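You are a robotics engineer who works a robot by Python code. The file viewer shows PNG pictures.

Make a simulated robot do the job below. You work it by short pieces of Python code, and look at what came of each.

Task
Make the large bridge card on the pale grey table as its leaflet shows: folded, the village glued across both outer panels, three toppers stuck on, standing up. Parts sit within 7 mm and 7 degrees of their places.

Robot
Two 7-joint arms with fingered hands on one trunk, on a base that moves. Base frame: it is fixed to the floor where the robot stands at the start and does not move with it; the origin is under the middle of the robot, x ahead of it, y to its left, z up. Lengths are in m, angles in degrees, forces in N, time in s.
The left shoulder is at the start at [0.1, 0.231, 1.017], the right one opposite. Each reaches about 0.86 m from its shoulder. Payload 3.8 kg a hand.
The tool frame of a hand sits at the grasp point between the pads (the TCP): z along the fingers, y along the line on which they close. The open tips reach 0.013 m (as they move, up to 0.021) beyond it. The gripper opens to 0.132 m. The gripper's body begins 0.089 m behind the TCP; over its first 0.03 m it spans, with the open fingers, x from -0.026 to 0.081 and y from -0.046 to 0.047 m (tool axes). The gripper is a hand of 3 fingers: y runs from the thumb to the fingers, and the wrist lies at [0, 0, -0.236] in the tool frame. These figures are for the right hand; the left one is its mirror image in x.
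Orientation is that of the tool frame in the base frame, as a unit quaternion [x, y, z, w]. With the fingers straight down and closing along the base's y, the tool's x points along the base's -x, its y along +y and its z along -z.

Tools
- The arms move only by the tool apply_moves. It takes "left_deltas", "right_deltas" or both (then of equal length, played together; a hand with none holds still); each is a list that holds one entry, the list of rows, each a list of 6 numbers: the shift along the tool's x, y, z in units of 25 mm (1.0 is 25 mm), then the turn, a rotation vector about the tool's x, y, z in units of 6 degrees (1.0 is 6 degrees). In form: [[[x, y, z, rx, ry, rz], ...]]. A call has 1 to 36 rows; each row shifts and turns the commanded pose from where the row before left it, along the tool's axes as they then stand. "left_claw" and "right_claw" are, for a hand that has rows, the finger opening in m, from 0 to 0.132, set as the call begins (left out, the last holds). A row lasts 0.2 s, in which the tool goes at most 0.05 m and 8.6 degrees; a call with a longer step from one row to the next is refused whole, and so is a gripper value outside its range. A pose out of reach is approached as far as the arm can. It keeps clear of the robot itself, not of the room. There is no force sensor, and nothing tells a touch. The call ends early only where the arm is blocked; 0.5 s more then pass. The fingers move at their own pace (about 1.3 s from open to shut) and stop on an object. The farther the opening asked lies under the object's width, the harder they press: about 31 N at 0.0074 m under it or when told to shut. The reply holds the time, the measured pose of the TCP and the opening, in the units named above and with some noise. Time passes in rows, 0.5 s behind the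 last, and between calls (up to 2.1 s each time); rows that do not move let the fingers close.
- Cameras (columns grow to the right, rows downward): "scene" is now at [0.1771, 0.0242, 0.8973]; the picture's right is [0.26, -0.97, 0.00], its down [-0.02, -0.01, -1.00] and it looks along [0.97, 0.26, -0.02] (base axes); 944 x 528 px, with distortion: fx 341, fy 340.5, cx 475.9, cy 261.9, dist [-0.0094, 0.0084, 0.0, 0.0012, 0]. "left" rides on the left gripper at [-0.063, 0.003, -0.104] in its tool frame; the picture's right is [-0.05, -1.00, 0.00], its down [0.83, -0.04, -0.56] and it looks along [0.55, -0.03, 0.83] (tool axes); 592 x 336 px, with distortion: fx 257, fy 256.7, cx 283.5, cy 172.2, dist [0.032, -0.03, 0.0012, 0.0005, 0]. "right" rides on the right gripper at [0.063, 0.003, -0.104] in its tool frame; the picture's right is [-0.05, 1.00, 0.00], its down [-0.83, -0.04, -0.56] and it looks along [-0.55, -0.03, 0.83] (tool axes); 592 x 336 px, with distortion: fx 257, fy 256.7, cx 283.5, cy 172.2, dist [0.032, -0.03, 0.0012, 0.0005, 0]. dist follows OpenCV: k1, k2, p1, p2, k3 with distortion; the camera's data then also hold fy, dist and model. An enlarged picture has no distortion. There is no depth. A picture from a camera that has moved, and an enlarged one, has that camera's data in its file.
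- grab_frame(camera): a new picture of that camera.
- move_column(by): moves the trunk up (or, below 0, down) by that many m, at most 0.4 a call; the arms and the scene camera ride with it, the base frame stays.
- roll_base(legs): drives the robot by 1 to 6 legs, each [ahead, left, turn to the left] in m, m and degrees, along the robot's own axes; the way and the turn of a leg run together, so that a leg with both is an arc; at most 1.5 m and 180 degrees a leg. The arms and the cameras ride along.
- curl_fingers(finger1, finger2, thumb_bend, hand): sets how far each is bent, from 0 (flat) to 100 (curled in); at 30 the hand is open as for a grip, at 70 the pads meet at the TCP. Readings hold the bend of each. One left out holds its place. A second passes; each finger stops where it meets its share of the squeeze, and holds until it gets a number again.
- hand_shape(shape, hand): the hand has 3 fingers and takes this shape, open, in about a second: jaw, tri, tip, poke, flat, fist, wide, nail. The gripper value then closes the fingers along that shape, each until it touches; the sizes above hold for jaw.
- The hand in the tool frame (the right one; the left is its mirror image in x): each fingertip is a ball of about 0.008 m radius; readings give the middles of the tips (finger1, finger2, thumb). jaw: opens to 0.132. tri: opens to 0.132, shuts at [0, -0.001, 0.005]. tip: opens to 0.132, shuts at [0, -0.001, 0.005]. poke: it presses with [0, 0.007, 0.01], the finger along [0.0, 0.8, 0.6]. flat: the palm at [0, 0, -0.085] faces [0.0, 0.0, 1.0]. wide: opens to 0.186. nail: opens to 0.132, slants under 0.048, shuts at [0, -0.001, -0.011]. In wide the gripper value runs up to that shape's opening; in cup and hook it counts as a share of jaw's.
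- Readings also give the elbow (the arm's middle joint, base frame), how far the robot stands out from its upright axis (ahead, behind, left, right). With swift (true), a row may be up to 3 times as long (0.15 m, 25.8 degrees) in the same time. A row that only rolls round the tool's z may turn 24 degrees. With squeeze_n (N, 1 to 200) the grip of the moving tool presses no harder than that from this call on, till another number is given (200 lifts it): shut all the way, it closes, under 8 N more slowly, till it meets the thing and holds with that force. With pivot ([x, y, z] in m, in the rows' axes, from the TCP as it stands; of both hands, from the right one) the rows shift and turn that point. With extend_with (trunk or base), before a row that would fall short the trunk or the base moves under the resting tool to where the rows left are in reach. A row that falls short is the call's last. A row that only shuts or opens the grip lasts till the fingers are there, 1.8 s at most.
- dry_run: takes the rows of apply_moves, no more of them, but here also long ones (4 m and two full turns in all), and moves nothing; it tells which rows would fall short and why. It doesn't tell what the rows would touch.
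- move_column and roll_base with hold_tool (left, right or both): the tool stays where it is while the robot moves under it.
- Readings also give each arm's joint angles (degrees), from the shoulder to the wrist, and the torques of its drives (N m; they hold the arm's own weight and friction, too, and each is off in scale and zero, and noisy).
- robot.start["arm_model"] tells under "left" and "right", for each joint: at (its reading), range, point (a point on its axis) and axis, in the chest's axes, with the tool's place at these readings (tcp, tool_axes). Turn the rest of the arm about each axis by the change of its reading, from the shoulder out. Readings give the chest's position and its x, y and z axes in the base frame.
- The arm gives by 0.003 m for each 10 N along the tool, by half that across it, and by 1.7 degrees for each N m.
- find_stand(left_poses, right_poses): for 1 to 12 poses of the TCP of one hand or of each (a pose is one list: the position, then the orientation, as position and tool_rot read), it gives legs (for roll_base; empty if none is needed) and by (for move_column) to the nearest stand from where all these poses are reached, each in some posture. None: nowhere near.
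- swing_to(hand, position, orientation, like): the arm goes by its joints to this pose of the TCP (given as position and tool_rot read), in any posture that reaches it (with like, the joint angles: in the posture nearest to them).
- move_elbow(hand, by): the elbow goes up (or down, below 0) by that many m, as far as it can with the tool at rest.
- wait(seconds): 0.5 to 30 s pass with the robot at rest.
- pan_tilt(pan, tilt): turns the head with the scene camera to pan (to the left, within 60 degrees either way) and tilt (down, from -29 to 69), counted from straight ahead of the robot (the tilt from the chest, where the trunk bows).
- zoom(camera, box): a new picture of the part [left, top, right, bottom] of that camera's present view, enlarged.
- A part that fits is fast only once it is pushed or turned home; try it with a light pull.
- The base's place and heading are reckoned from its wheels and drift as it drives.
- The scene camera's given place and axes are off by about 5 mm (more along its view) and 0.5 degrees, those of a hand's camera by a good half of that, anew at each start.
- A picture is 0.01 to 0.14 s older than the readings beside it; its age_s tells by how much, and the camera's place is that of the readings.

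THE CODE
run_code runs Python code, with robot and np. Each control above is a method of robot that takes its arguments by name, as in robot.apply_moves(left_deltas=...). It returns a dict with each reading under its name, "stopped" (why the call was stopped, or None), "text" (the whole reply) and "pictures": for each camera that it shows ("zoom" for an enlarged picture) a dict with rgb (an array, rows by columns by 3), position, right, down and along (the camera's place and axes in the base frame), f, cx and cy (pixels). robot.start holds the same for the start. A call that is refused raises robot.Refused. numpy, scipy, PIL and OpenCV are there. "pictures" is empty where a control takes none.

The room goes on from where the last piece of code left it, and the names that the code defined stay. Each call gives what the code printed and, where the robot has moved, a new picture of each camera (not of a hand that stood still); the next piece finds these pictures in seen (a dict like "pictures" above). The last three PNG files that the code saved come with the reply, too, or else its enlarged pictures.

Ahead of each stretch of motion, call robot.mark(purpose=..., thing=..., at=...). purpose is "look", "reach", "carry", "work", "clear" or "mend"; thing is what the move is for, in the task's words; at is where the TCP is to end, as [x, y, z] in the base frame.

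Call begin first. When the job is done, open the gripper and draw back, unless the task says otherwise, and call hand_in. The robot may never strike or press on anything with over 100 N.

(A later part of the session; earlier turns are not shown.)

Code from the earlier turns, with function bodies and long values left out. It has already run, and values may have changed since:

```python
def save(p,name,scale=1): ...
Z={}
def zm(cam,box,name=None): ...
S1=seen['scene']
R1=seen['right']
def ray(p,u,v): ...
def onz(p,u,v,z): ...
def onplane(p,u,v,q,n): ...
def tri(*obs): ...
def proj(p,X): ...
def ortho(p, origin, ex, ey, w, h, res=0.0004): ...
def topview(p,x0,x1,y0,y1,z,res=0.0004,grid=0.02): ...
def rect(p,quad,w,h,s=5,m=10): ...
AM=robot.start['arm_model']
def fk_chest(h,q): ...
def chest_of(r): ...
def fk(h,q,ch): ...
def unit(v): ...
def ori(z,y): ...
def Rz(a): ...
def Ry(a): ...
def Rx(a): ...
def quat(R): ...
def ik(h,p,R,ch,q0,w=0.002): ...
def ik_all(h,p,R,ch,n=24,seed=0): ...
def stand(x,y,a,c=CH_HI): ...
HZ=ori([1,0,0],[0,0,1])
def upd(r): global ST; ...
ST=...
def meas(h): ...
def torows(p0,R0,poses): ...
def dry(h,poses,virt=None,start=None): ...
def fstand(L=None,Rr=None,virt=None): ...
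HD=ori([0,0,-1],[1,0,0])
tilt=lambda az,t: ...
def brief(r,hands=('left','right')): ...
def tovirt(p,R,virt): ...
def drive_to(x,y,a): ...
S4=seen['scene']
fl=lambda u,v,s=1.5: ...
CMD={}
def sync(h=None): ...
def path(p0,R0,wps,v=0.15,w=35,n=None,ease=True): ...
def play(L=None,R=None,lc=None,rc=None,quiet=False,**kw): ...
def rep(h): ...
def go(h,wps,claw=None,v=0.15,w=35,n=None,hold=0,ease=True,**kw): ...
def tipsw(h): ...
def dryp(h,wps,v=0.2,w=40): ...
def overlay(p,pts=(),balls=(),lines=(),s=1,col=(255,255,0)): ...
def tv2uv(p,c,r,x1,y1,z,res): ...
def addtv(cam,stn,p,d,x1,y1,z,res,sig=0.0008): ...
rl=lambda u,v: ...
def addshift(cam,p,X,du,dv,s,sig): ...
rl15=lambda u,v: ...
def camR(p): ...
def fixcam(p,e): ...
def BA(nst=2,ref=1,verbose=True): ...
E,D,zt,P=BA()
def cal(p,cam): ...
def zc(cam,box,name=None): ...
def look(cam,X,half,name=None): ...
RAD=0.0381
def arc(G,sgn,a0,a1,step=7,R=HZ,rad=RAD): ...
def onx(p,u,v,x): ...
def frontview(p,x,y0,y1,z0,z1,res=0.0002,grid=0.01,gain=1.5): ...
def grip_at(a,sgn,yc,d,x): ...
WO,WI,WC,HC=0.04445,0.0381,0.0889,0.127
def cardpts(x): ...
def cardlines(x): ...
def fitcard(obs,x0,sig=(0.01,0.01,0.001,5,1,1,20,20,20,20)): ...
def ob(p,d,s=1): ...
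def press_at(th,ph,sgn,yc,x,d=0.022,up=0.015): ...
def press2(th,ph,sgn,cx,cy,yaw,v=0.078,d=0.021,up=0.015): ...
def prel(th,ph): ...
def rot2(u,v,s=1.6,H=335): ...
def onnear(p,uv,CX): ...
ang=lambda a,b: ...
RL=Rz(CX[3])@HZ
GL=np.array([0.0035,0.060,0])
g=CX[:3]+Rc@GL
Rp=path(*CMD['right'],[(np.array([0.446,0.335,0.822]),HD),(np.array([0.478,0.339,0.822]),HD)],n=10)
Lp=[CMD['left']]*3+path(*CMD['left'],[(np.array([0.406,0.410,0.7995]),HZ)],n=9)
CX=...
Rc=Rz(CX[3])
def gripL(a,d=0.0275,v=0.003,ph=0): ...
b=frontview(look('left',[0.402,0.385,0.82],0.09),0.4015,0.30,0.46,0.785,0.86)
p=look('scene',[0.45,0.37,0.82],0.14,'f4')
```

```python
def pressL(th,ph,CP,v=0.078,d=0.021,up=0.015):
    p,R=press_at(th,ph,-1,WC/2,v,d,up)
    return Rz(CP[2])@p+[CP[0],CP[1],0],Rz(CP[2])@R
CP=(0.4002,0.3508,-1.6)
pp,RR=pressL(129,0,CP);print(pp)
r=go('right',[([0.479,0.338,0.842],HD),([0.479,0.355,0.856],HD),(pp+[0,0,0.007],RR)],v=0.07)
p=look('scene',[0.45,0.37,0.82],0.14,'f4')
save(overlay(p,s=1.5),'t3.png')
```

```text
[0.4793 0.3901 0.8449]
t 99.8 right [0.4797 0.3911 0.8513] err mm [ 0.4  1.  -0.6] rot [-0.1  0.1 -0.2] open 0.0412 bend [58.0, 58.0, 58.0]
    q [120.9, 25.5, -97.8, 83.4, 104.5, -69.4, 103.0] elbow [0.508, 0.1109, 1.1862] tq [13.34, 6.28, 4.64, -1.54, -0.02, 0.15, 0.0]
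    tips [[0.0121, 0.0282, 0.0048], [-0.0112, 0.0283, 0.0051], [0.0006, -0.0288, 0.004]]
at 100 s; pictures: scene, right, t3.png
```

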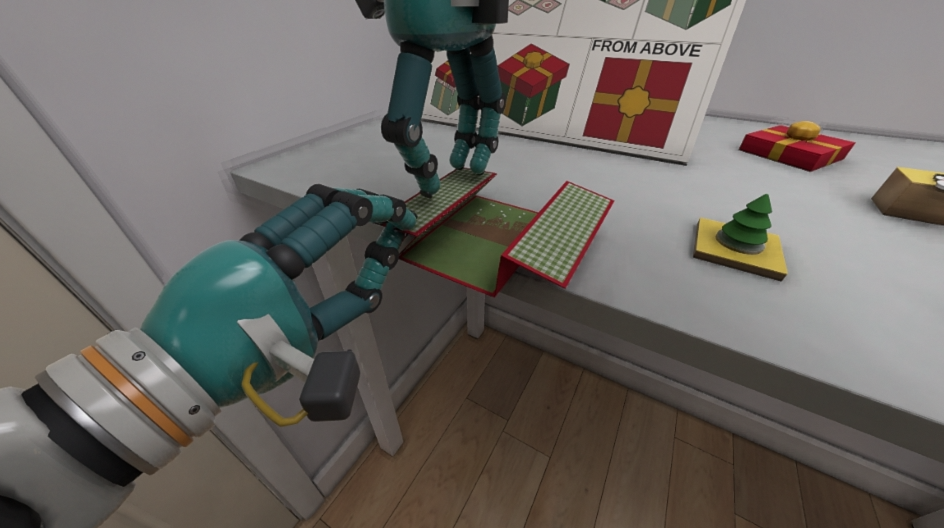

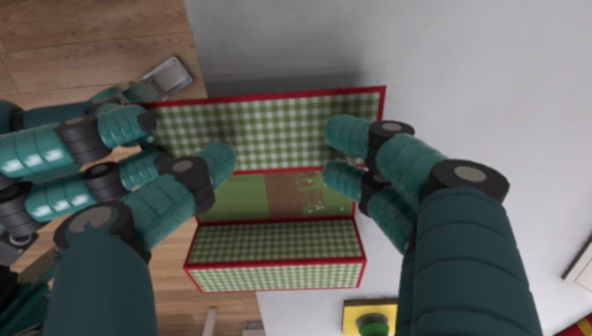

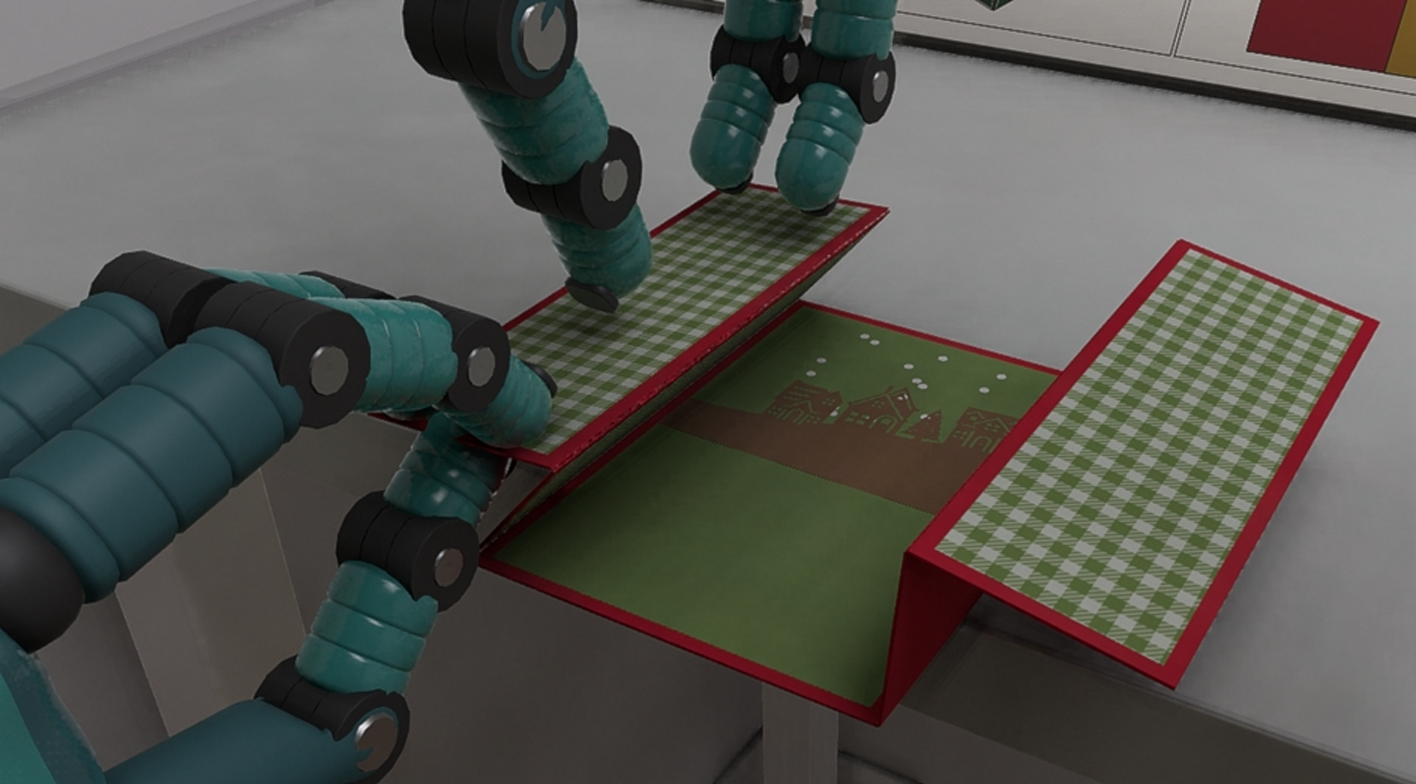

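```python
CX=fitcard(ob(Z['f4'],dict(f1=(888,208),n1=(553,471),n2=(479,563),f2=(802,301),f5=(1379,323),f4=(1181,239),n5=(1175,688),n4=(906,552),n3=(879,725)),1.5),[0.401,0.35,0.8003,-1,0,0,129,131,86,95],sig=(0.02,0.02,0.002,15,0.5,0.3,10,2,5,5))
CP=(CX[0],CX[1],CX[3])
pp,RR=pressL(CX[6],0,CP,d=0.0205);print(pp)
r=go('right',[(pp+[0,-0.0005,0.0],RR)],v=0.02)
pl=CMD['left'][0]
Lp=[(pl+[0,0,0.001],HZ),(pl+[0,0.001,0.0015],HZ)]+path(pl+[0,0.001,0.0015],HZ,[(np.array([0.362,0.425,0.822]),HZ)],v=0.05)
Lp=[(pl+[0,0,0.001],HZ),(pl+[0,0.001,0.0015],HZ)]+path(pl+[0,0.001,0.0015],HZ,[(np.array([0.384,0.399,0.829]),HZ),(np.array([0.365,0.43,0.822]),HZ)],v=0.05)
r=play(L=Lp,lc=0.008)
rep('right')
p=look('scene',[0.45,0.37,0.82],0.14,'f4')
save(overlay(p,s=1.5),'t3.png')
b=frontview(look('left',[0.402,0.385,0.82],0.09),0.4015,0.30,0.46,0.785,0.86)
save(b,'t2.png')
```

```text
card [  0.4029   0.351    0.7989  -0.2668  -0.6537  -0.2883 127.8774 131.      84.4112  94.8988] res mm [0.2 0.3 0.6 0.4 0.1 0.6 0.2 0.3 0.3]
[0.4811 0.3922 0.8454]
t 100.9 right [0.4808 0.3907 0.8435] err mm [-0.3 -1.  -1.9] rot [-0.2  0.2  0.1] open 0.0412 bend [58.0, 58.0, 58.0]
    q [120.0, 24.9, -97.9, 82.4, 103.9, -69.2, 101.1] elbow [0.5112, 0.1125, 1.1791] tq [14.18, 6.62, 4.83, -1.69, 0.11, -0.05, -0.03]
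    tips [[0.0121, 0.0282, 0.0048], [-0.0112, 0.0283, 0.0051], [-0.0012, -0.03, 0.0047]]
t 103.4 left [0.3658 0.4304 0.8217] err mm [ 0.8  0.4 -0.3] rot [ 0.1  0.1 -0.2] open 0.0075 bend [68.0, 68.0, 68.0]
    q [-7.8, 36.1, -28.3, 130.1, -86.5, -18.2, 101.1] elbow [-0.1527, 0.5159, 0.8703] tq [-0.56, 2.66, 1.07, 6.37, -0.22, -0.25, 0.09]
    tips [[-0.0124, 0.0121, 0.005], [0.0121, 0.0108, 0.005], [-0.0002, -0.0128, 0.0044]]
t 103.4 right [0.481  0.3907 0.844 ] err mm [-0.1 -1.  -1.4] rot [-0.2  0.2  0.1] open 0.0404 bend [58.0, 58.0, 58.0]
    q [120.2, 25.0, -97.9, 82.5, 103.9, -69.2, 101.2] elbow [0.5094, 0.1138, 1.1773] tq [13.22, 5.77, 4.45, -1.87, 0.06, 0.12, -0.01]
    tips [[0.0121, 0.0282, 0.0048], [-0.0112, 0.0283, 0.0051], [-0.0012, -0.03, 0.0047]]
at 103 s; pictures: scene, right, left, t3.png, t2.png
```

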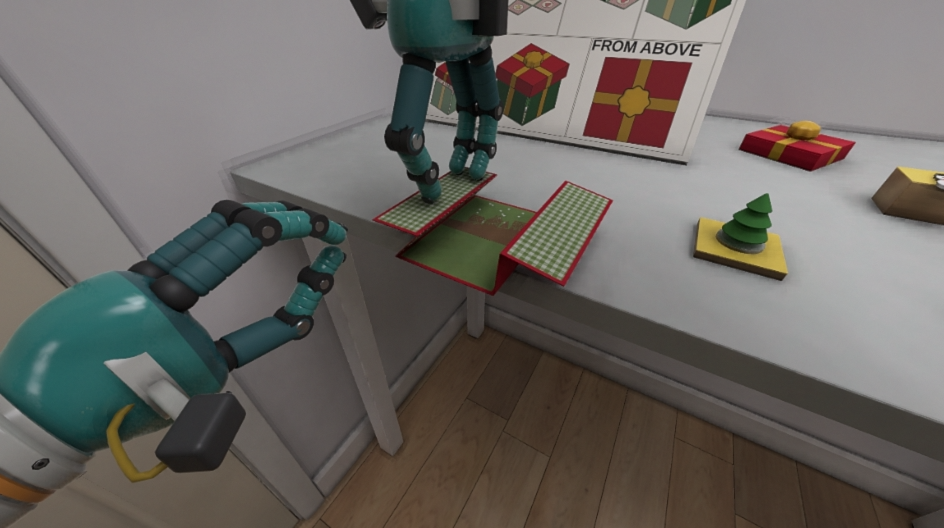

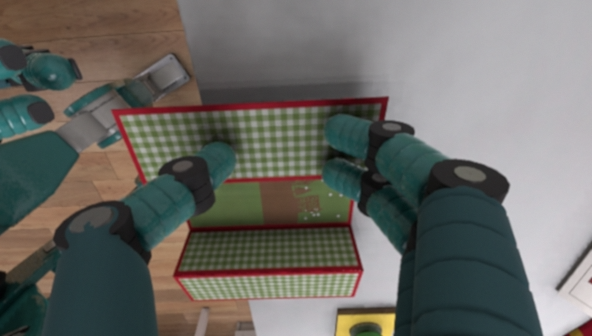

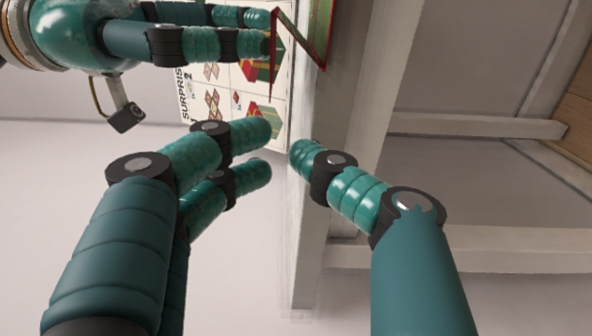

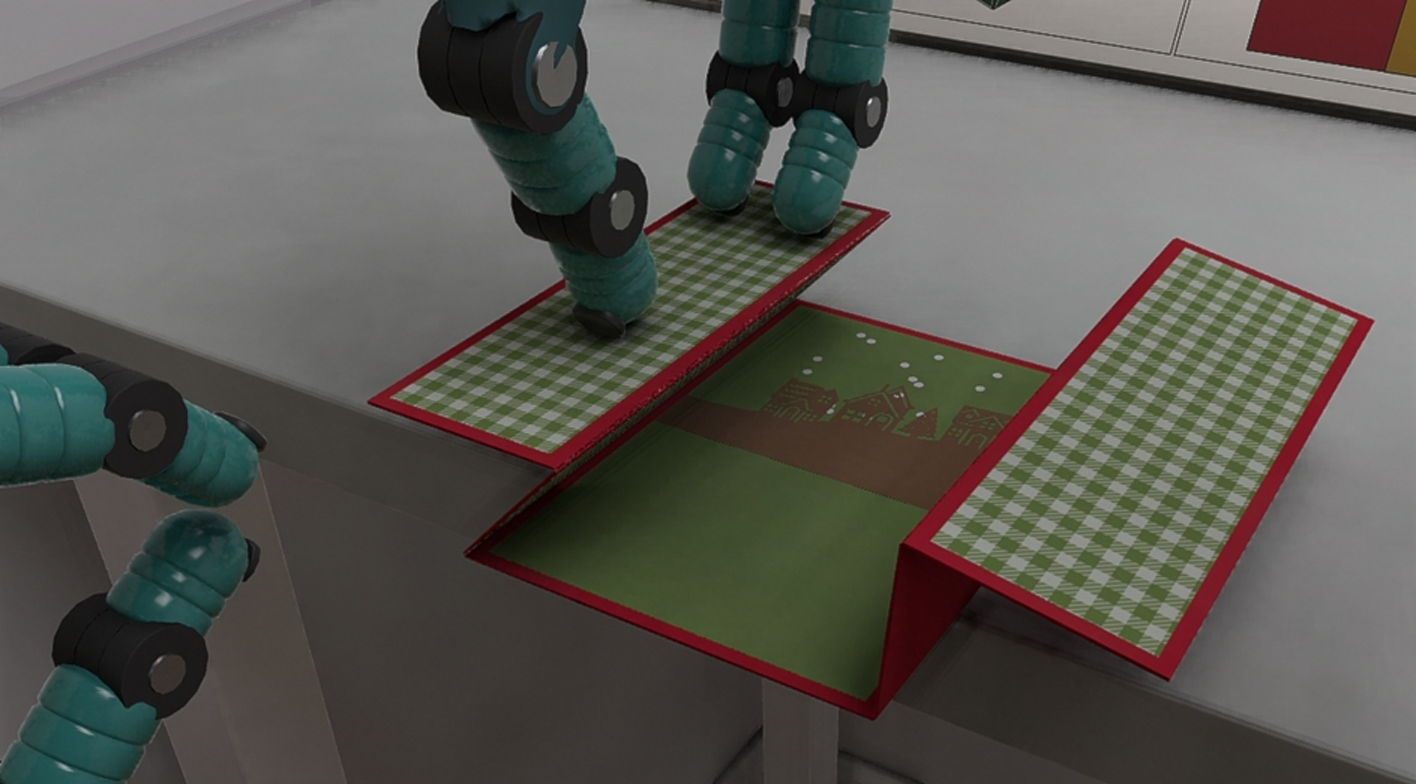

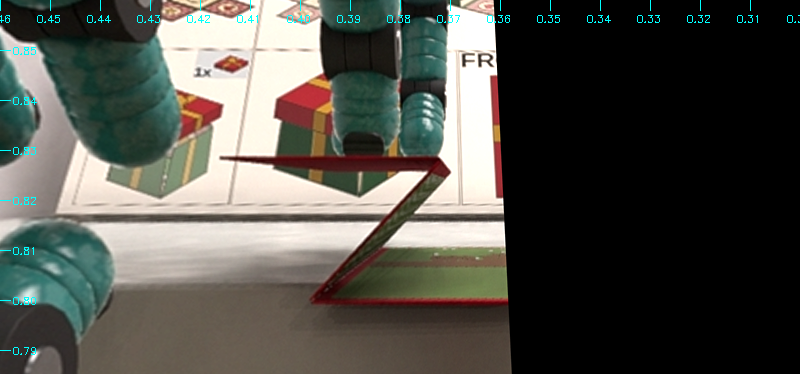

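```python
robot.mark(purpose='work',thing='large bridge card, left folds (press down)',at=[0.481,0.376,0.827])
CP=(0.402,0.353,-1.0)
p0,R0=CMD['right'];p0=p0+[0,-0.0005,-0.0008]
base=pressL(131.6,0,CP,d=0.0205)
def prelL(th,ph):
    p,R=pressL(th,ph,CP,d=0.0205);return p0+p-base[0],R@base[1].T@R0
r=play(R=[prelL(*a) for a in [(134,1),(139,3),(145,5.5),(151,8),(157,10.5),(162,13),(165,14.5),(166,15),(166,15),(166,15)]])
b=frontview(look('left',[0.402,0.385,0.81],0.06),0.402,0.35,0.43,0.79,0.835,res=0.0001,grid=0.005)
save(b,'t2.png')
```

```text
t 105.5 right [0.4807 0.3748 0.8293] err mm [-0.2 -0.1 -0.8] rot [ 0.1  0.2 -0. ] open 0.0404 bend [58.0, 58.0, 58.0]
    q [116.9, 37.1, -100.1, 100.5, 90.4, -50.9, 110.7] elbow [0.532, 0.0473, 1.1813] tq [13.03, 5.27, 4.96, -1.55, 0.13, 0.23, -0.02]
    tips [[0.0121, 0.0282, 0.0048], [-0.0112, 0.0283, 0.0051], [-0.0002, -0.0289, 0.0039]]
at 106 s; pictures: scene, right, t2.png
```

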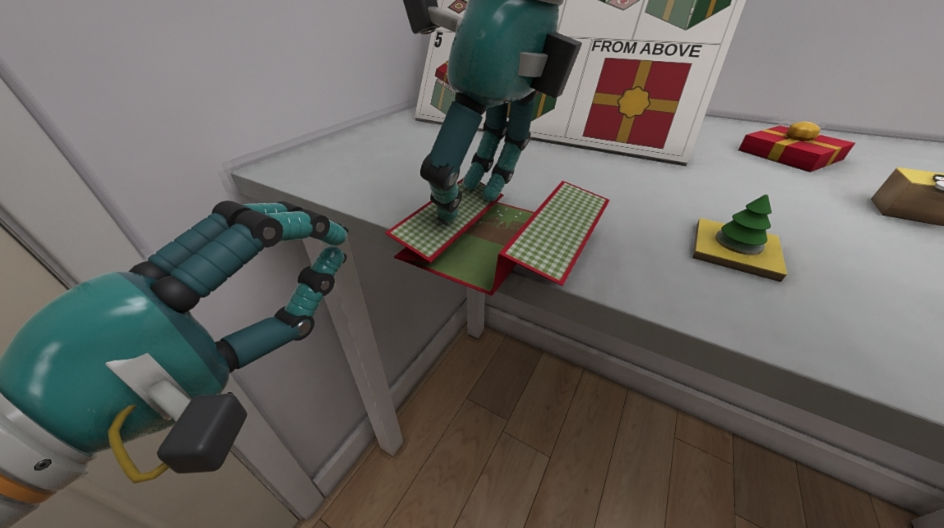

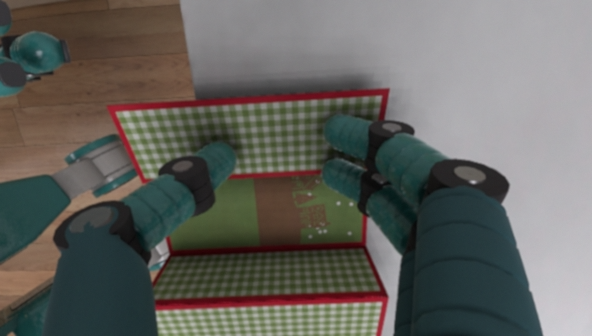

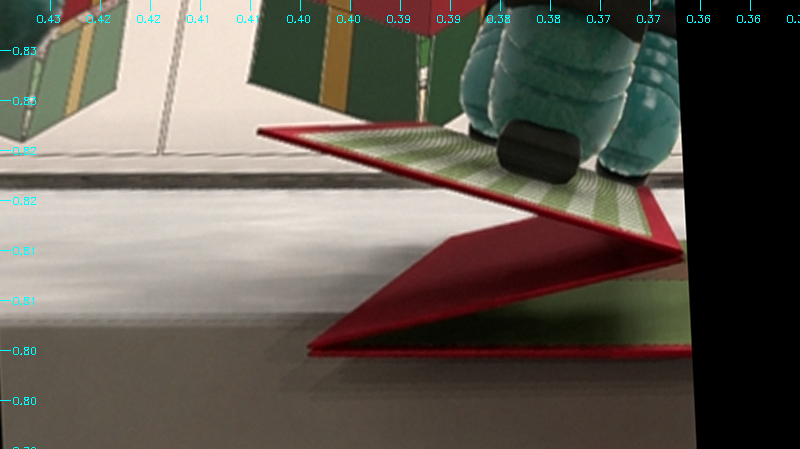

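```python
r=play(R=[prelL(*a) for a in [(168.5,16),(170.5,16.5),(170.5,16.5),(170.5,16.5),(170.5,16.5),(170.5,16.5)]])
b=frontview(look('left',[0.402,0.385,0.81],0.06),0.402,0.35,0.43,0.79,0.835,res=0.0001,grid=0.005)
ps=[prelL(*a) for a in [(167,16),(160,14),(151,12),(141,10),(130,8),(119,6),(108,4),(98,2),(91,1)]]
ps+= [(ps[-1][0]+[0,0,dz],ps[-1][1]) for dz in (0.004,0.01,0.018,0.022)]
r=play(R=ps)
b2=frontview(look('left',[0.402,0.41,0.82],0.09),0.402,0.33,0.49,0.785,0.86)
save(np.vstack([b,b2]),'t2.png')
p=look('scene',[0.45,0.36,0.82],0.15,'f4')
save(overlay(p,s=1.5),'t3.png')
```

```text
t 106.8 right [0.4807 0.3742 0.8257] err mm [-0.1  0.4 -1.9] rot [-0.1 -0.1  0. ] open 0.0398 bend [58.0, 58.0, 58.0]
    q [116.3, 37.8, -100.3, 101.5, 88.5, -49.5, 111.8] elbow [0.5334, 0.0422, 1.1771] tq [13.07, 4.71, 4.9, -1.28, -0.05, 0.25, -0.02]
    tips [[0.0121, 0.0282, 0.0048], [-0.0112, 0.0283, 0.0051], [-0.0002, -0.0289, 0.0039]]
t 109.7 right [0.4811 0.4167 0.8763] err mm [-0.5  1.2 -0.2] rot [0.1 0.  0.3] open 0.041 bend [58.0, 58.0, 57.0]
    q [122.4, 22.9, -96.0, 77.9, 106.7, -71.2, 98.9] elbow [0.4972, 0.1227, 1.1959] tq [13.43, 6.53, 4.57, -1.89, 0.22, -0.07, -0.02]
    tips [[0.0121, 0.0282, 0.0048], [-0.0112, 0.0283, 0.0051], [-0.0002, -0.0289, 0.0039]]
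Traceback (most recent call last):
  File "code63", line 8, in <module>
    save(np.vstack([b,b2]),'t2.png')
         ~~~~~~~~~^^^^^^^^
ValueError: all the input array dimensions except for the concatenation axis must match exactly, but along dimension 1, the array at index 0 has size 800 and the array at index 1 has size 799
at 110 s; pictures: scene, right, 243_zoom.png, 246_zoom.png
```

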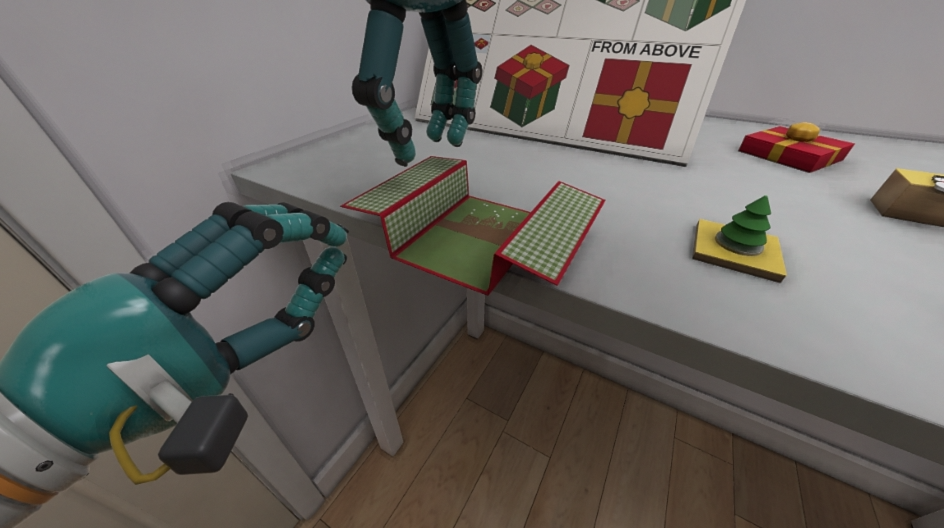

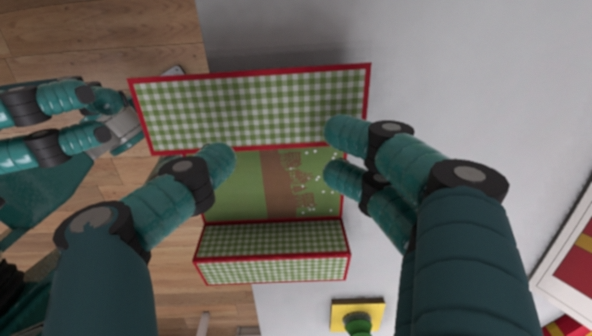

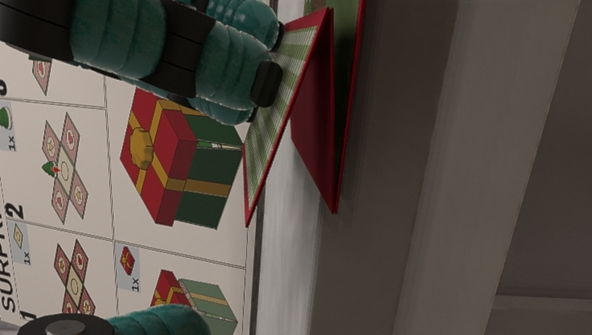

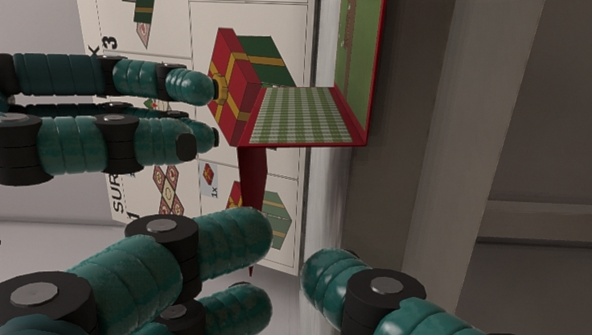

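```python
save(np.vstack([b[:,:799],b2[:,:799]]),'t2.png')
p=look('scene',[0.45,0.36,0.82],0.15,'f4')
save(overlay(p,s=1.5),'t3.png')
```

```text
at 110 s; pictures: t2.png, t3.png
```

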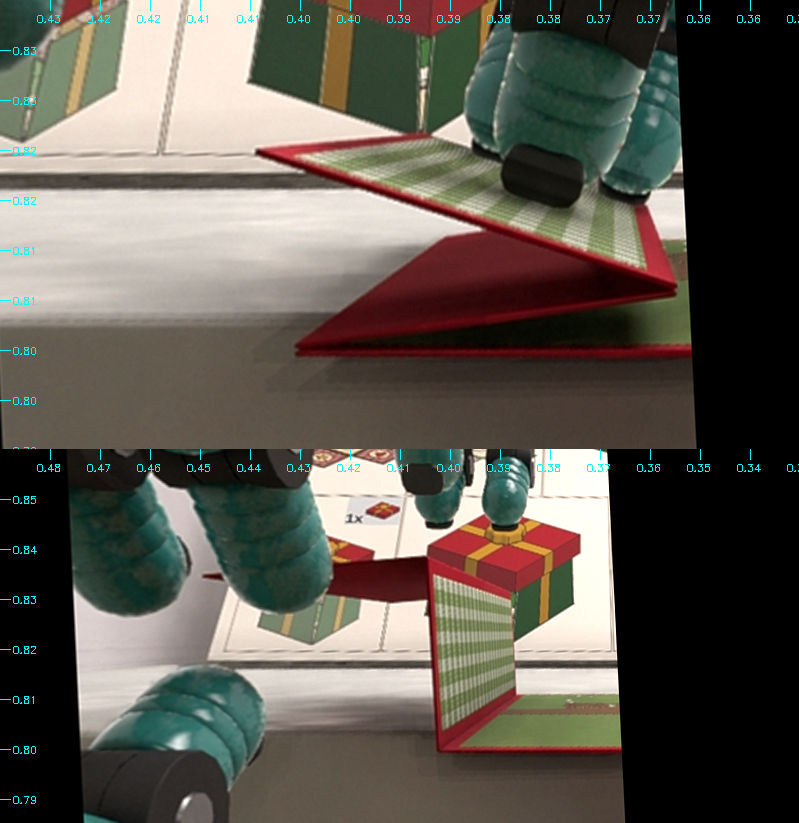

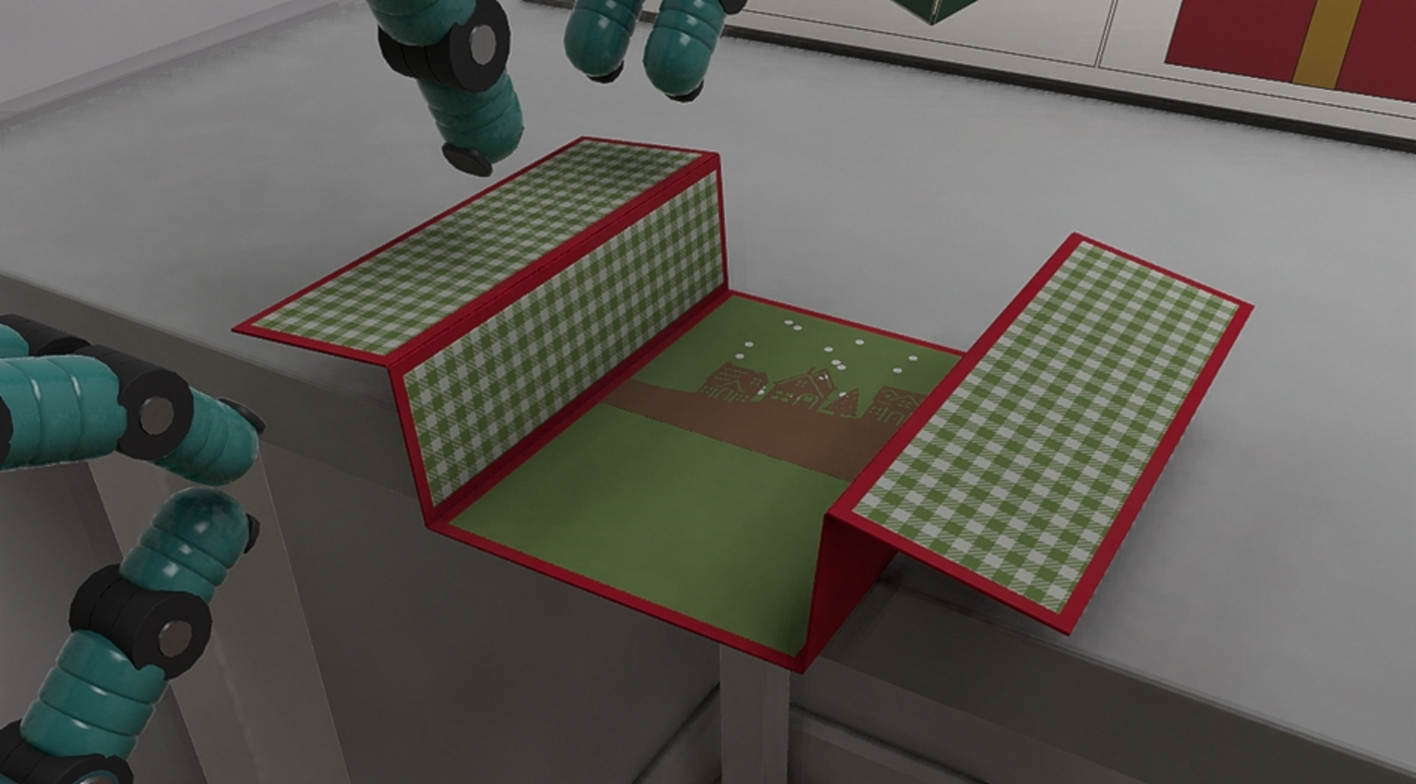

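```python
CX=fitcard(ob(Z['f4'],dict(n0=(231,330),f0=(582,136),f1=(720,154),n1=(388,365),n2=(427,526),f2=(728,290),f5=(1254,306),f4=(1075,233),n5=(1070,635),n4=(826,513),n3=(802,673)),1.5),[0.401,0.357,0.8003,-1,0,0,88,92,86,95],sig=(0.02,0.02,0.002,15,0.3,0.3,10,10,10,10))
PP=cardpts(CX)
for k,v in PP.items(): print(k,v)
print('width',np.linalg.norm(PP['n0']-PP['n5']))
G=cal(Z['glue_s'],'scene')
for uv in [(406,300),(523,300),(405,470),(519,470)]:
    o,d=ray(G,*uv);t=((np.array([0.5263,-0.0111])-o[:2])@d[:2])/(d[:2]@d[:2]);X=o+d*t;print(X,np.linalg.norm(X[:2]-[0.5263,-0.0111]))
for n,uv in dict(shoulder=(523,208),neck=(497,170),cap0=(502,160),cap1=(502,130),noz0=(486,122),tip=(477,38)).items():
    o,d=ray(G,*uv);t=((np.array([0.5263,-0.0111])-o[:2])@d[:2])/(d[:2]@d[:2]);X=o+d*t;print(n,X,np.linalg.norm(X[:2]-[0.5263,-0.0111]))
print(onz(G,462,507,0.7997))
```

```text
card [ 0.4008  0.356   0.8012  0.7503  0.1494  0.174  85.9654 91.026  84.3668 94.3908] res mm [0.4 0.2 0.1 0.3 0.2 0.6 0.3 0.7 0.4 0.1 0.5]
n0 [0.3997 0.4473 0.8355]
f0 [0.5267 0.4489 0.8352]
n1 [0.4003 0.403  0.8393]
f1 [0.5273 0.4047 0.839 ]
n2 [0.4003 0.4004 0.8013]
f2 [0.5273 0.4021 0.801 ]
n3 [0.4014 0.3115 0.801 ]
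f3 [0.5284 0.3132 0.8007]
n4 [0.4016 0.3077 0.8389]
f4 [0.5286 0.3093 0.8386]
n5 [0.4021 0.2639 0.8311]
f5 [0.5291 0.2656 0.8307]
width 0.18341030191059024
[0.533  0.002  0.8468] 0.014735939797199506
[ 0.5182 -0.0238  0.8486] 0.015047583869669059
[0.5329 0.0017 0.7994] 0.014432900771477887
[ 0.5182 -0.0239  0.8016] 0.015147569055041929
shoulder [ 0.5186 -0.0233  0.8732] 0.0144558549726242
neck [ 0.5223 -0.0177  0.8827] 0.00774138050032665
cap0 [ 0.5217 -0.0187  0.8854] 0.00893174085235614
cap1 [ 0.5217 -0.0186  0.8933] 0.008759567545996324
noz0 [ 0.5239 -0.0152  0.8951] 0.004735732701944415
tip [ 0.5253 -0.0129  0.9168] 0.0020717574538262748
[ 0.5136 -0.0045  0.7997]
at 110 s; pictures: none, as the robot has not moved
```

```python
def tocur(p,cam):  # picture from the first stand into the present frame
    q=cal(p,cam);Rm=Rz(-np.degrees(D[0][2]));q=dict(q)
    q['position']=Rm@(q['position']-[D[0][0],D[0][1],0])
    for k in('right','down','along'): q[k]=Rm@q[k]
    return q
c4=cal(S4,'scene');cA=tocur(Z['all'],'scene');c1=tocur(S1,'scene');cR1=tocur(R1,'right')
TL=tri((c4,555,176),(cA,150,9),(c1,682,114));print('TL',TL)
TR=tri((c4,755,188),(cA,640,113));print('TR',TR)
BL=tri((c4,643,446),(cA,204,510),(c1,666,427));print('BL',BL)
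BR=tri((c4,852,367),(cA,781,411));print('BR',BR)
TL,TR,BL,BR=TL[0],TR[0],BL[0],BR[0]
LEAF=np.array([BL+(TL-BL)*a+((BR-BL)*(1-a)+(TR-TL)*a)*b for a in np.linspace(0,1,16) for b in np.linspace(0,1,45)])
def segd(A,B,Pts):
    d=B-A;t=np.clip((Pts-A)@d/(d@d),0,1);return np.linalg.norm(Pts-A-t[:,None]*d,axis=1),t
def clear(h,q,ch):
    p,R,pts=fk(h,q,ch);e,w=pts[3],pts[5]
    d,t=segd(e,w,LEAF);c1_=(d-(0.065-0.02*t)).min()
    d,t=segd(w,p-R[:,2]*0.04,LEAF);c2_=(d-0.055).min()
    d,t=segd(pts[1],e,LEAF);c3_=(d-0.075).min()
    return min(c1_,c2_,c3_)
for V in [(0.0686,0.1508,22),(0.16,0.15,10),(0.2,0.15,0),(0.24,0.15,0),(0.24,0.1,5),(0.22,0.2,-10)]:
    ch=stand(*V)
    print(V)
    for name,p in [('village',[0.712,-0.256,0.819]),('tree',[0.71,-0.093,0.85])]:
        so=ik_all('right',p,HD,ch,16,seed=2)
        print('  ',name,[(o[1].round(2).tolist(),round(clear('right',o[0],ch),3),round(o[2])) for o in so[-4:]])
```

```text
TL (array([ 0.6001, -0.113 ,  1.0638]), [0.0003, 0.0004, 0.0003])
TR (array([ 0.6029, -0.535 ,  1.0647]), [0.0003, 0.0003])
BL (array([ 0.4518, -0.1141,  0.8035]), [0.0004, 0.0015, 0.0015])
BR (array([ 0.4567, -0.5362,  0.8031]), [0.0011, 0.0011])
(0.0686, 0.1508, 22)
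   village [([0.5, -0.06, 1.13], np.float64(-0.026), 26), ([0.43, -0.27, 1.14], np.float64(-0.027), 43), ([0.43, -0.27, 1.17], np.float64(-0.019), 0), ([0.43, -0.27, 1.17], np.float64(-0.018), 0)]
   tree [([0.48, 0.07, 1.18], np.float64(0.043), 22), ([0.47, -0.2, 1.24], np.float64(0.027), 32), ([0.48, -0.18, 1.25], np.float64(0.032), 19), ([0.49, -0.15, 1.28], np.float64(0.039), 0)]
(0.16, 0.15, 10)
   village [([0.43, -0.33, 1.12], np.float64(-0.037), 37), ([0.54, -0.02, 1.13], np.float64(-0.018), 29), ([0.47, -0.3, 1.23], np.float64(0.006), 7), ([0.49, -0.27, 1.25], np.float64(0.017), 0)]
   tree [([0.51, 0.09, 1.2], np.float64(0.052), 13), ([0.51, -0.24, 1.25], np.float64(0.035), 34), ([0.52, -0.2, 1.29], np.float64(0.045), 12), ([0.52, -0.17, 1.31], np.float64(0.049), 0)]
(0.2, 0.15, 0)
   village [([0.42, -0.33, 1.09], np.float64(-0.049), 11), ([0.55, -0.03, 1.16], np.float64(-0.005), 22), ([0.46, -0.32, 1.21], np.float64(-0.002), 12), ([0.49, -0.27, 1.26], np.float64(0.018), 0)]
   tree [([0.5, 0.09, 1.2], np.float64(0.051), 8), ([0.51, -0.25, 1.24], np.float64(0.032), 36), ([0.52, -0.2, 1.29], np.float64(0.046), 13), ([0.52, -0.16, 1.31], np.float64(0.051), 0)]
(0.24, 0.15, 0)
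   village [([0.58, -0.01, 1.18], np.float64(0.016), 16), ([0.49, -0.33, 1.24], np.float64(0.011), 16), ([0.51, -0.3, 1.27], np.float64(0.023), 10), ([0.52, -0.28, 1.28], np.float64(0.029), 0)]
   tree [([0.52, 0.11, 1.2], np.float64(0.056), 3), ([0.53, -0.28, 1.23], np.float64(0.034), 44), ([0.54, -0.24, 1.29], np.float64(0.049), 20), ([0.55, -0.18, 1.33], np.float64(0.057), 0)]
(0.24, 0.1, 5)
   village [([0.59, -0.02, 1.19], np.float64(0.023), 13), ([0.51, -0.37, 1.24], np.float64(0.017), 28), ([0.51, -0.36, 1.25], np.float64(0.021), 25), ([0.54, -0.31, 1.29], np.float64(0.035), 0)]
   tree [([0.52, 0.1, 1.21], np.float64(0.054), 1), ([0.56, -0.3, 1.24], np.float64(0.044), 40), ([0.57, -0.26, 1.29], np.float64(0.055), 20), ([0.58, -0.2, 1.33], np.float64(0.057), 0)]
(0.22, 0.2, -10)
   village [([0.42, -0.27, 1.1], np.float64(-0.045), 0), ([0.52, -0.03, 1.13], np.float64(-0.023), 24), ([0.44, -0.27, 1.18], np.float64(-0.014), 0), ([0.44, -0.27, 1.18], np.float64(-0.014), 0)]
   tree [([0.45, -0.23, 1.09], np.float64(-0.031), 23), ([0.5, 0.09, 1.2], np.float64(0.051), 6), ([0.48, -0.22, 1.23], np.float64(0.026), 26), ([0.5, -0.13, 1.3], np.float64(0.045), 2)]
at 110 s; pictures: none, as the robot has not moved
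```

```python
HD2=ori([0,0,-1],[-1,0,0])
def family(h,p,R,ch,q0,n=14,step=8):
    """postures along the elbow's swivel, by nudging joint 3"""
    q,e=ik(h,np.array(p,float),R,ch,q0);out=[]
    for sg in (1,-1):
        qq=q.copy()
        for i in range(n):
            pts=fk(h,qq,ch)[2]
            if e<0.01: out.append(qq.copy())
            g=qq.copy();g[2]+=sg*step*2;qq,e2=ik(h,np.array(p,float),R,ch,g,w=0.003)
            if e2>0.01: break
    return out
rg=np.array(AM['right']['range'])
for V in [(0.2,0.05,15),(0.24,0.05,15),(0.24,0.0,15),(0.22,0.02,25),(0.26,0.05,22),(0.2,-0.03,22)]:
    ch=stand(*V);fam=family('right',[0.712,-0.268,0.819],HD2,ch,[120,40,-95,90,100,-60,-80],n=10)
    o=sorted([(round(float(clear('right',q,ch)),3),int(np.min(np.minimum(q-rg[:,0],rg[:,1]-q))),q.round(0).tolist(),fk('right',q,ch)[2][3].round(2).tolist()) for q in fam],reverse=True)
    print(V);[print('   ',x) for x in [x for x in o if x[1]>10][:3]]
```

```text
(0.2, 0.05, 15)
    (0.028, 15, [101.0, 80.0, -131.0, 97.0, 107.0, -43.0, -141.0], [0.53, -0.38, 1.27])
    (0.024, 23, [95.0, 82.0, -123.0, 97.0, 103.0, -46.0, -140.0], [0.53, -0.39, 1.26])
    (0.02, 32, [89.0, 83.0, -115.0, 97.0, 100.0, -50.0, -139.0], [0.52, -0.4, 1.24])
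(0.24, 0.05, 15)
    (0.032, 18, [99.0, 86.0, -128.0, 107.0, 96.0, -44.0, -133.0], [0.55, -0.4, 1.27])
    (0.027, 27, [92.0, 88.0, -119.0, 107.0, 94.0, -47.0, -132.0], [0.54, -0.41, 1.26])
    (0.027, 27, [92.0, 88.0, -119.0, 107.0, 94.0, -47.0, -132.0], [0.54, -0.41, 1.26])
(0.24, 0.0, 15)
    (0.041, 12, [105.0, 77.0, -135.0, 108.0, 97.0, -40.0, -124.0], [0.58, -0.41, 1.28])
    (0.037, 19, [100.0, 80.0, -127.0, 109.0, 94.0, -44.0, -124.0], [0.57, -0.43, 1.27])
    (0.032, 28, [94.0, 82.0, -119.0, 109.0, 92.0, -48.0, -123.0], [0.57, -0.44, 1.25])
(0.22, 0.02, 25)
    (0.036, 14, [99.0, 95.0, -132.0, 111.0, 93.0, -43.0, -128.0], [0.56, -0.41, 1.27])
    (0.033, 23, [92.0, 97.0, -123.0, 111.0, 91.0, -45.0, -127.0], [0.56, -0.42, 1.26])
    (0.033, 23, [92.0, 97.0, -123.0, 111.0, 91.0, -45.0, -127.0], [0.56, -0.42, 1.26])
(0.26, 0.05, 22)
    (0.037, 13, [100.0, 99.0, -133.0, 116.0, 88.0, -43.0, -127.0], [0.57, -0.41, 1.27])
    (0.034, 22, [92.0, 100.0, -125.0, 116.0, 87.0, -45.0, -127.0], [0.56, -0.42, 1.27])
    (0.034, 22, [92.0, 100.0, -125.0, 116.0, 87.0, -45.0, -127.0], [0.56, -0.42, 1.27])
(0.2, -0.03, 22)
    (0.039, 13, [103.0, 81.0, -134.0, 106.0, 99.0, -41.0, -124.0], [0.58, -0.42, 1.28])
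    (0.036, 21, [97.0, 83.0, -125.0, 106.0, 96.0, -45.0, -123.0], [0.57, -0.43, 1.26])
    (0.032, 30, [91.0, 85.0, -117.0, 106.0, 93.0, -49.0, -123.0], [0.57, -0.44, 1.25])
at 110 s; pictures: none, as the robot has not moved
```

```python
robot.mark(purpose='clear',thing='large bridge card',at=[0.481,0.417,0.936])
r=robot.move_column(by=0.06);brief(r);print(r['chest position'],r['chest axes'],r['head pan, tilt'])
sync()
BOT=np.array([0.5263,-0.0111,0.845])
def lori(yaw,pitch,roll):
    """left hand: roll 0 = fingers on top, -90 = fingers on the left"""
    return Rz(yaw)@Ry(pitch)@Rx(roll)@HZ
RB=lori(-35,12,-90);print(RB)
gB=BOT-0.002*RB[:,2]
seqL=[([0.37,0.30,0.89],lori(-12,5,-40)),(gB-0.09*RB[:,2]+[0,0,0.005],RB),(gB,RB),(gB+[-0.01,0.01,0.05],RB),([0.42,0.12,0.95],lori(-25,8,-85)),([0.39,0.30,0.96],lori(-10,5,-80))]
dryp('left',seqL,v=0.25,w=42)
for e in (60,75,90):
    dryp('left',[([0.39,0.30,0.96],lori(-10,5,0)),([0.41,0.30,0.92],lori(0,0,e)),([0.41,0.43,0.915],lori(0,0,e))],v=0.25,w=42)
```

```text
t 111.0 stopped None base [0.0686, 0.1508, 22.1]
  left [0.3653, 0.4311, 0.8811] [0.501, 0.5, 0.5, 0.499] open 0.0075 bend [68.0, 68.0, 68.0] 
    q [-17.5, 24.0, -22.3, 124.5, -54.3, -4.7, 66.2] elbow [-0.1693, 0.4451, 0.899] 
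    tips [[-0.0124, 0.0121, 0.005], [0.0121, 0.0108, 0.005], [-0.0002, -0.0128, 0.0044]] tq [0.35, 2.13, 0.56, 6.29, -0.06, 0.31, 0.17]
  right [0.4816, 0.4163, 0.9331] [0.707, 0.707, 0.005, -0.007] open 0.041 bend [58.0, 58.0, 57.0] 
    q [91.0, 12.2, -65.4, 63.9, 79.5, -92.6, 90.3] elbow [0.4519, 0.1122, 1.1553] 
    tips [[0.0121, 0.0282, 0.0048], [-0.0112, 0.0283, 0.0051], [0.0, -0.0305, 0.004]] tq [13.93, 5.17, 4.63, 0.34, 0.24, -0.07, 0.04]
[0.0536, 0.1454, 1.1831] [[0.919, 0.3723, -0.1299], [-0.3755, 0.9268, 0.0001], [0.1204, 0.0487, 0.9915]] [7.9, 38.0]
[[-0.1703  0.5736  0.8013]
 [ 0.1193  0.8192 -0.561 ]
 [-0.9781  0.     -0.2079]]
left hand would fall short: row 23, 24, 25, 26 (row 23: the arm would meet the robot's body; short by 0.011 m and 1.0 degrees; another posture of the arm reaches the last pose; with extend_with the robot looks for a place from which the rows are in reach)
left fingertips at the last pose, as now bent (base frame): [[0.398, 0.307, 0.975], [0.397, 0.311, 0.952], [0.392, 0.286, 0.959]]
every row is in reach
left fingertips at the last pose, as now bent (base frame): [[0.416, 0.412, 0.912], [0.416, 0.425, 0.932], [0.415, 0.44, 0.91]]
every row is in reach
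left fingertips at the last pose, as now bent (base frame): [[0.416, 0.414, 0.908], [0.416, 0.421, 0.931], [0.415, 0.441, 0.913]]
every row is in reach
left fingertips at the last pose, as now bent (base frame): [[0.416, 0.417, 0.905], [0.416, 0.418, 0.929], [0.415, 0.442, 0.917]]
at 111 s; pictures: scene, right, left
```

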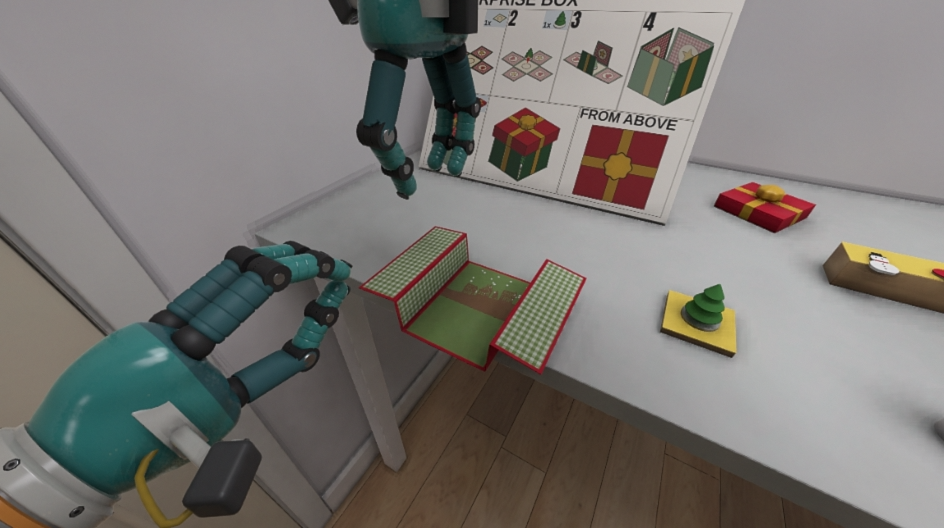

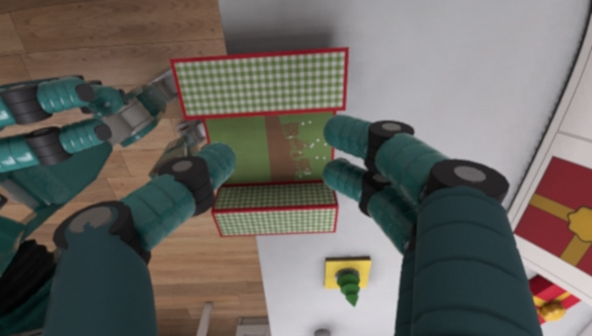

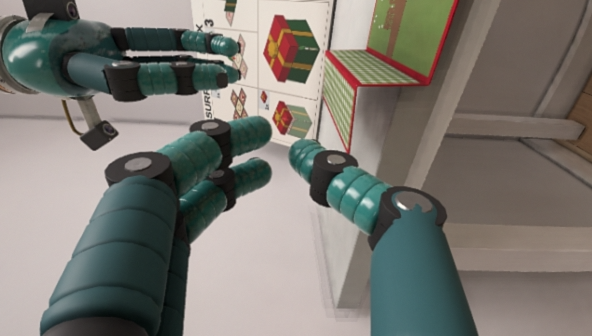

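```python
seqL1=[([0.375,0.30,0.885],lori(-12,5,-35)),(gB-0.085*RB[:,2]+[0,0,0.004],RB)]
seqL2=[(gB,RB)]
seqL3=[(gB+[-0.005,0.005,0.04],RB),([0.485,0.09,0.925],lori(-25,10,-88)),([0.46,0.25,0.935],lori(-15,8,-80)),([0.43,0.36,0.94],lori(-8,5,-70))]
dryp('left',seqL1+seqL2+seqL3,v=0.25,w=42)
dryp('left',seqL1+seqL2+seqL3+[([0.41,0.40,0.935],lori(-3,0,0)),([0.42,0.43,0.915],lori(0,0,75)),([0.42,0.30,0.915],lori(0,0,75))],v=0.3,w=42)
V2=(0.21,0.0,22.1);ch2=stand(*V2);chn=chest_of(ST)
print(stand(*ST['robot x, y, heading'])[0],chn[0])
qv,e=ik('right',np.array([0.712,-0.268,0.819]),HD2,ch2,[95,88,-124,106,93,-45,-125]);print(qv,e,clear('right',qv,ch2))
qq=qv
for p in [[0.712,-0.268,0.88],[0.712,-0.2,0.95],[0.712,-0.12,1.0],[0.712,-0.08,1.05]]:
    qq,e=ik('right',np.array(p),HD2,ch2,qq);print(p,qq.round(0),round(e,4),round(clear('right',qq,ch2),3),fk('right',qq,ch2)[2][3].round(2))
qpre=qq;ppre,Rpre,_=fk('right',qpre,chn);print(ppre)
q0=np.array(ST['right_joint angles'])
for t in np.linspace(0,1,7):
    q=q0+(qpre-q0)*t;p,R,pts=fk('right',q,chn);print(p.round(2),R[:,2].round(2),'elbow',pts[3].round(2),round(clear('right',q,chn),3))
```

```text
every row is in reach
left fingertips at the last pose, as now bent (base frame): [[0.438, 0.365, 0.957], [0.437, 0.372, 0.934], [0.432, 0.346, 0.937]]
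every row is in reach
left fingertips at the last pose, as now bent (base frame): [[0.425, 0.284, 0.908], [0.425, 0.291, 0.931], [0.424, 0.311, 0.914]]
[0.0572 0.1441 1.1812] [0.0536 0.1454 1.1831]
[  95.023    88.6121 -124.0388  107.6404   94.1985  -45.6117 -126.2785] 2.863965443159819e-07 0.03344908402870778
[0.712, -0.268, 0.88] [ 102.   95. -121.  111.   97.  -56. -129.] 0.0 0.056 [ 0.53 -0.44  1.28]
[0.712, -0.2, 0.95] [ 111.   91. -117.  114.  102.  -66. -121.] 0.0 0.056 [ 0.55 -0.42  1.3 ]
[0.712, -0.12, 1.0] [ 117.   81. -112.  112.  108.  -70. -113.] 0.0 0.057 [ 0.58 -0.37  1.33]
[0.712, -0.08, 1.05] [ 122.   76. -109.  107.  114.  -76. -111.] 0.0 0.065 [ 0.58 -0.34  1.35]
[0.5674 0.0718 1.0533]
[0.48 0.42 0.93] [-0.    0.02 -1.  ] elbow [0.45 0.11 1.16] 0.211
[0.53 0.37 0.97] [ 0.08  0.01 -1.  ] elbow [0.48 0.07 1.2 ] 0.185
[0.57 0.32 0.99] [ 0.13 -0.02 -0.99] elbow [0.49 0.03 1.24] 0.176
[0.59 0.26 1.02] [ 0.15 -0.04 -0.99] elbow [ 0.49 -0.03  1.28] 0.183
[0.6  0.19 1.04] [ 0.13 -0.06 -0.99] elbow [ 0.48 -0.08  1.31] 0.203
[0.59 0.13 1.05] [ 0.08 -0.05 -1.  ] elbow [ 0.46 -0.14  1.34] 0.188
[0.57 0.07 1.05] [ 0.  0. -1.] elbow [ 0.44 -0.19  1.35] 0.135
at 111 s; pictures: scene
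```

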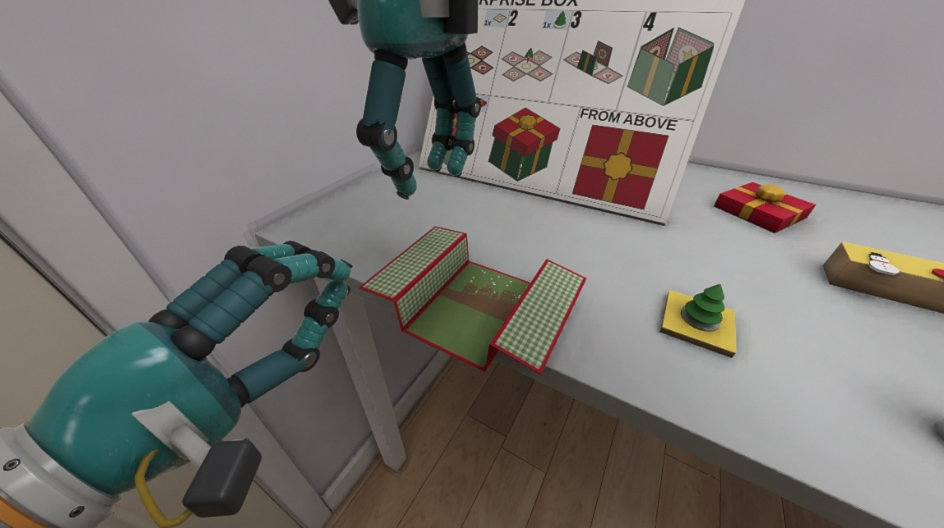

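```python
robot.mark(purpose='reach',thing='village',at=[float(x) for x in ppre])
r=robot.swing_to(hand='right',position=[float(x) for x in ppre],orientation=quat(HD2),like=[float(x) for x in qpre]);upd(r)
CMD['right']=(ppre,HD2);rep('right')
robot.mark(purpose='reach',thing='glue bottle',at=[float(x) for x in gB])
r=robot.pan_tilt(pan=-38,tilt=32);upd(r)
r=go('left',seqL1,claw=0.06,v=0.2,w=42)
p=look('scene',BOT+[-0.03,0.02,0],0.1)
ring=lambda c,rad,z:[[c[0]+rad*np.cos(t),c[1]+rad*np.sin(t),z] for t in np.linspace(0,2*np.pi,30)]
save(overlay(p,balls=tipsw('left'),lines=[ring(BOT,0.0147,0.8),ring(BOT,0.0147,0.873)],pts=[[BOT[0],BOT[1],0.917]]),'t3.png')
p=cal(robot.grab_frame(camera='left')['pictures']['left'],'left')
save(overlay(p,balls=tipsw('left'),lines=[ring(BOT,0.0147,0.8),ring(BOT,0.0147,0.873)],pts=[[BOT[0],BOT[1],0.917]],s=2),'t2.png')
```

```text
t 115.7 right [0.5674 0.0713 1.0514] err mm [ 0.  -0.5 -1.9] rot [-0.2  0.  -0.2] open 0.041 bend [58.0, 58.0, 57.0]
    q [117.2, 76.5, -102.8, 107.2, 112.3, -78.8, -109.7] elbow [0.4414, -0.1968, 1.3388] tq [10.67, 2.39, 4.87, -2.67, 0.12, -0.18, 0.04]
    tips [[0.0121, 0.0282, 0.0048], [-0.0112, 0.0283, 0.0051], [0.0, -0.0305, 0.004]]
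t 120.5 left [0.4569 0.0373 0.8698] err mm [ 0.3 -0.4  2.7] rot [-0.2 -0.   0.1] open 0.0597 bend [52.0, 52.0, 52.0]
    q [10.9, -4.2, -55.5, 101.3, -3.9, -28.4, 94.0] elbow [0.0335, 0.3435, 0.8618] tq [4.45, -7.52, -1.06, 6.72, 0.04, 0.83, 0.04]
    tips [[-0.0119, 0.0381, 0.005], [0.013, 0.0378, 0.0047], [-0.0001, -0.0385, 0.0042]]
at 120 s; pictures: scene, right, left, t3.png, t2.png
```

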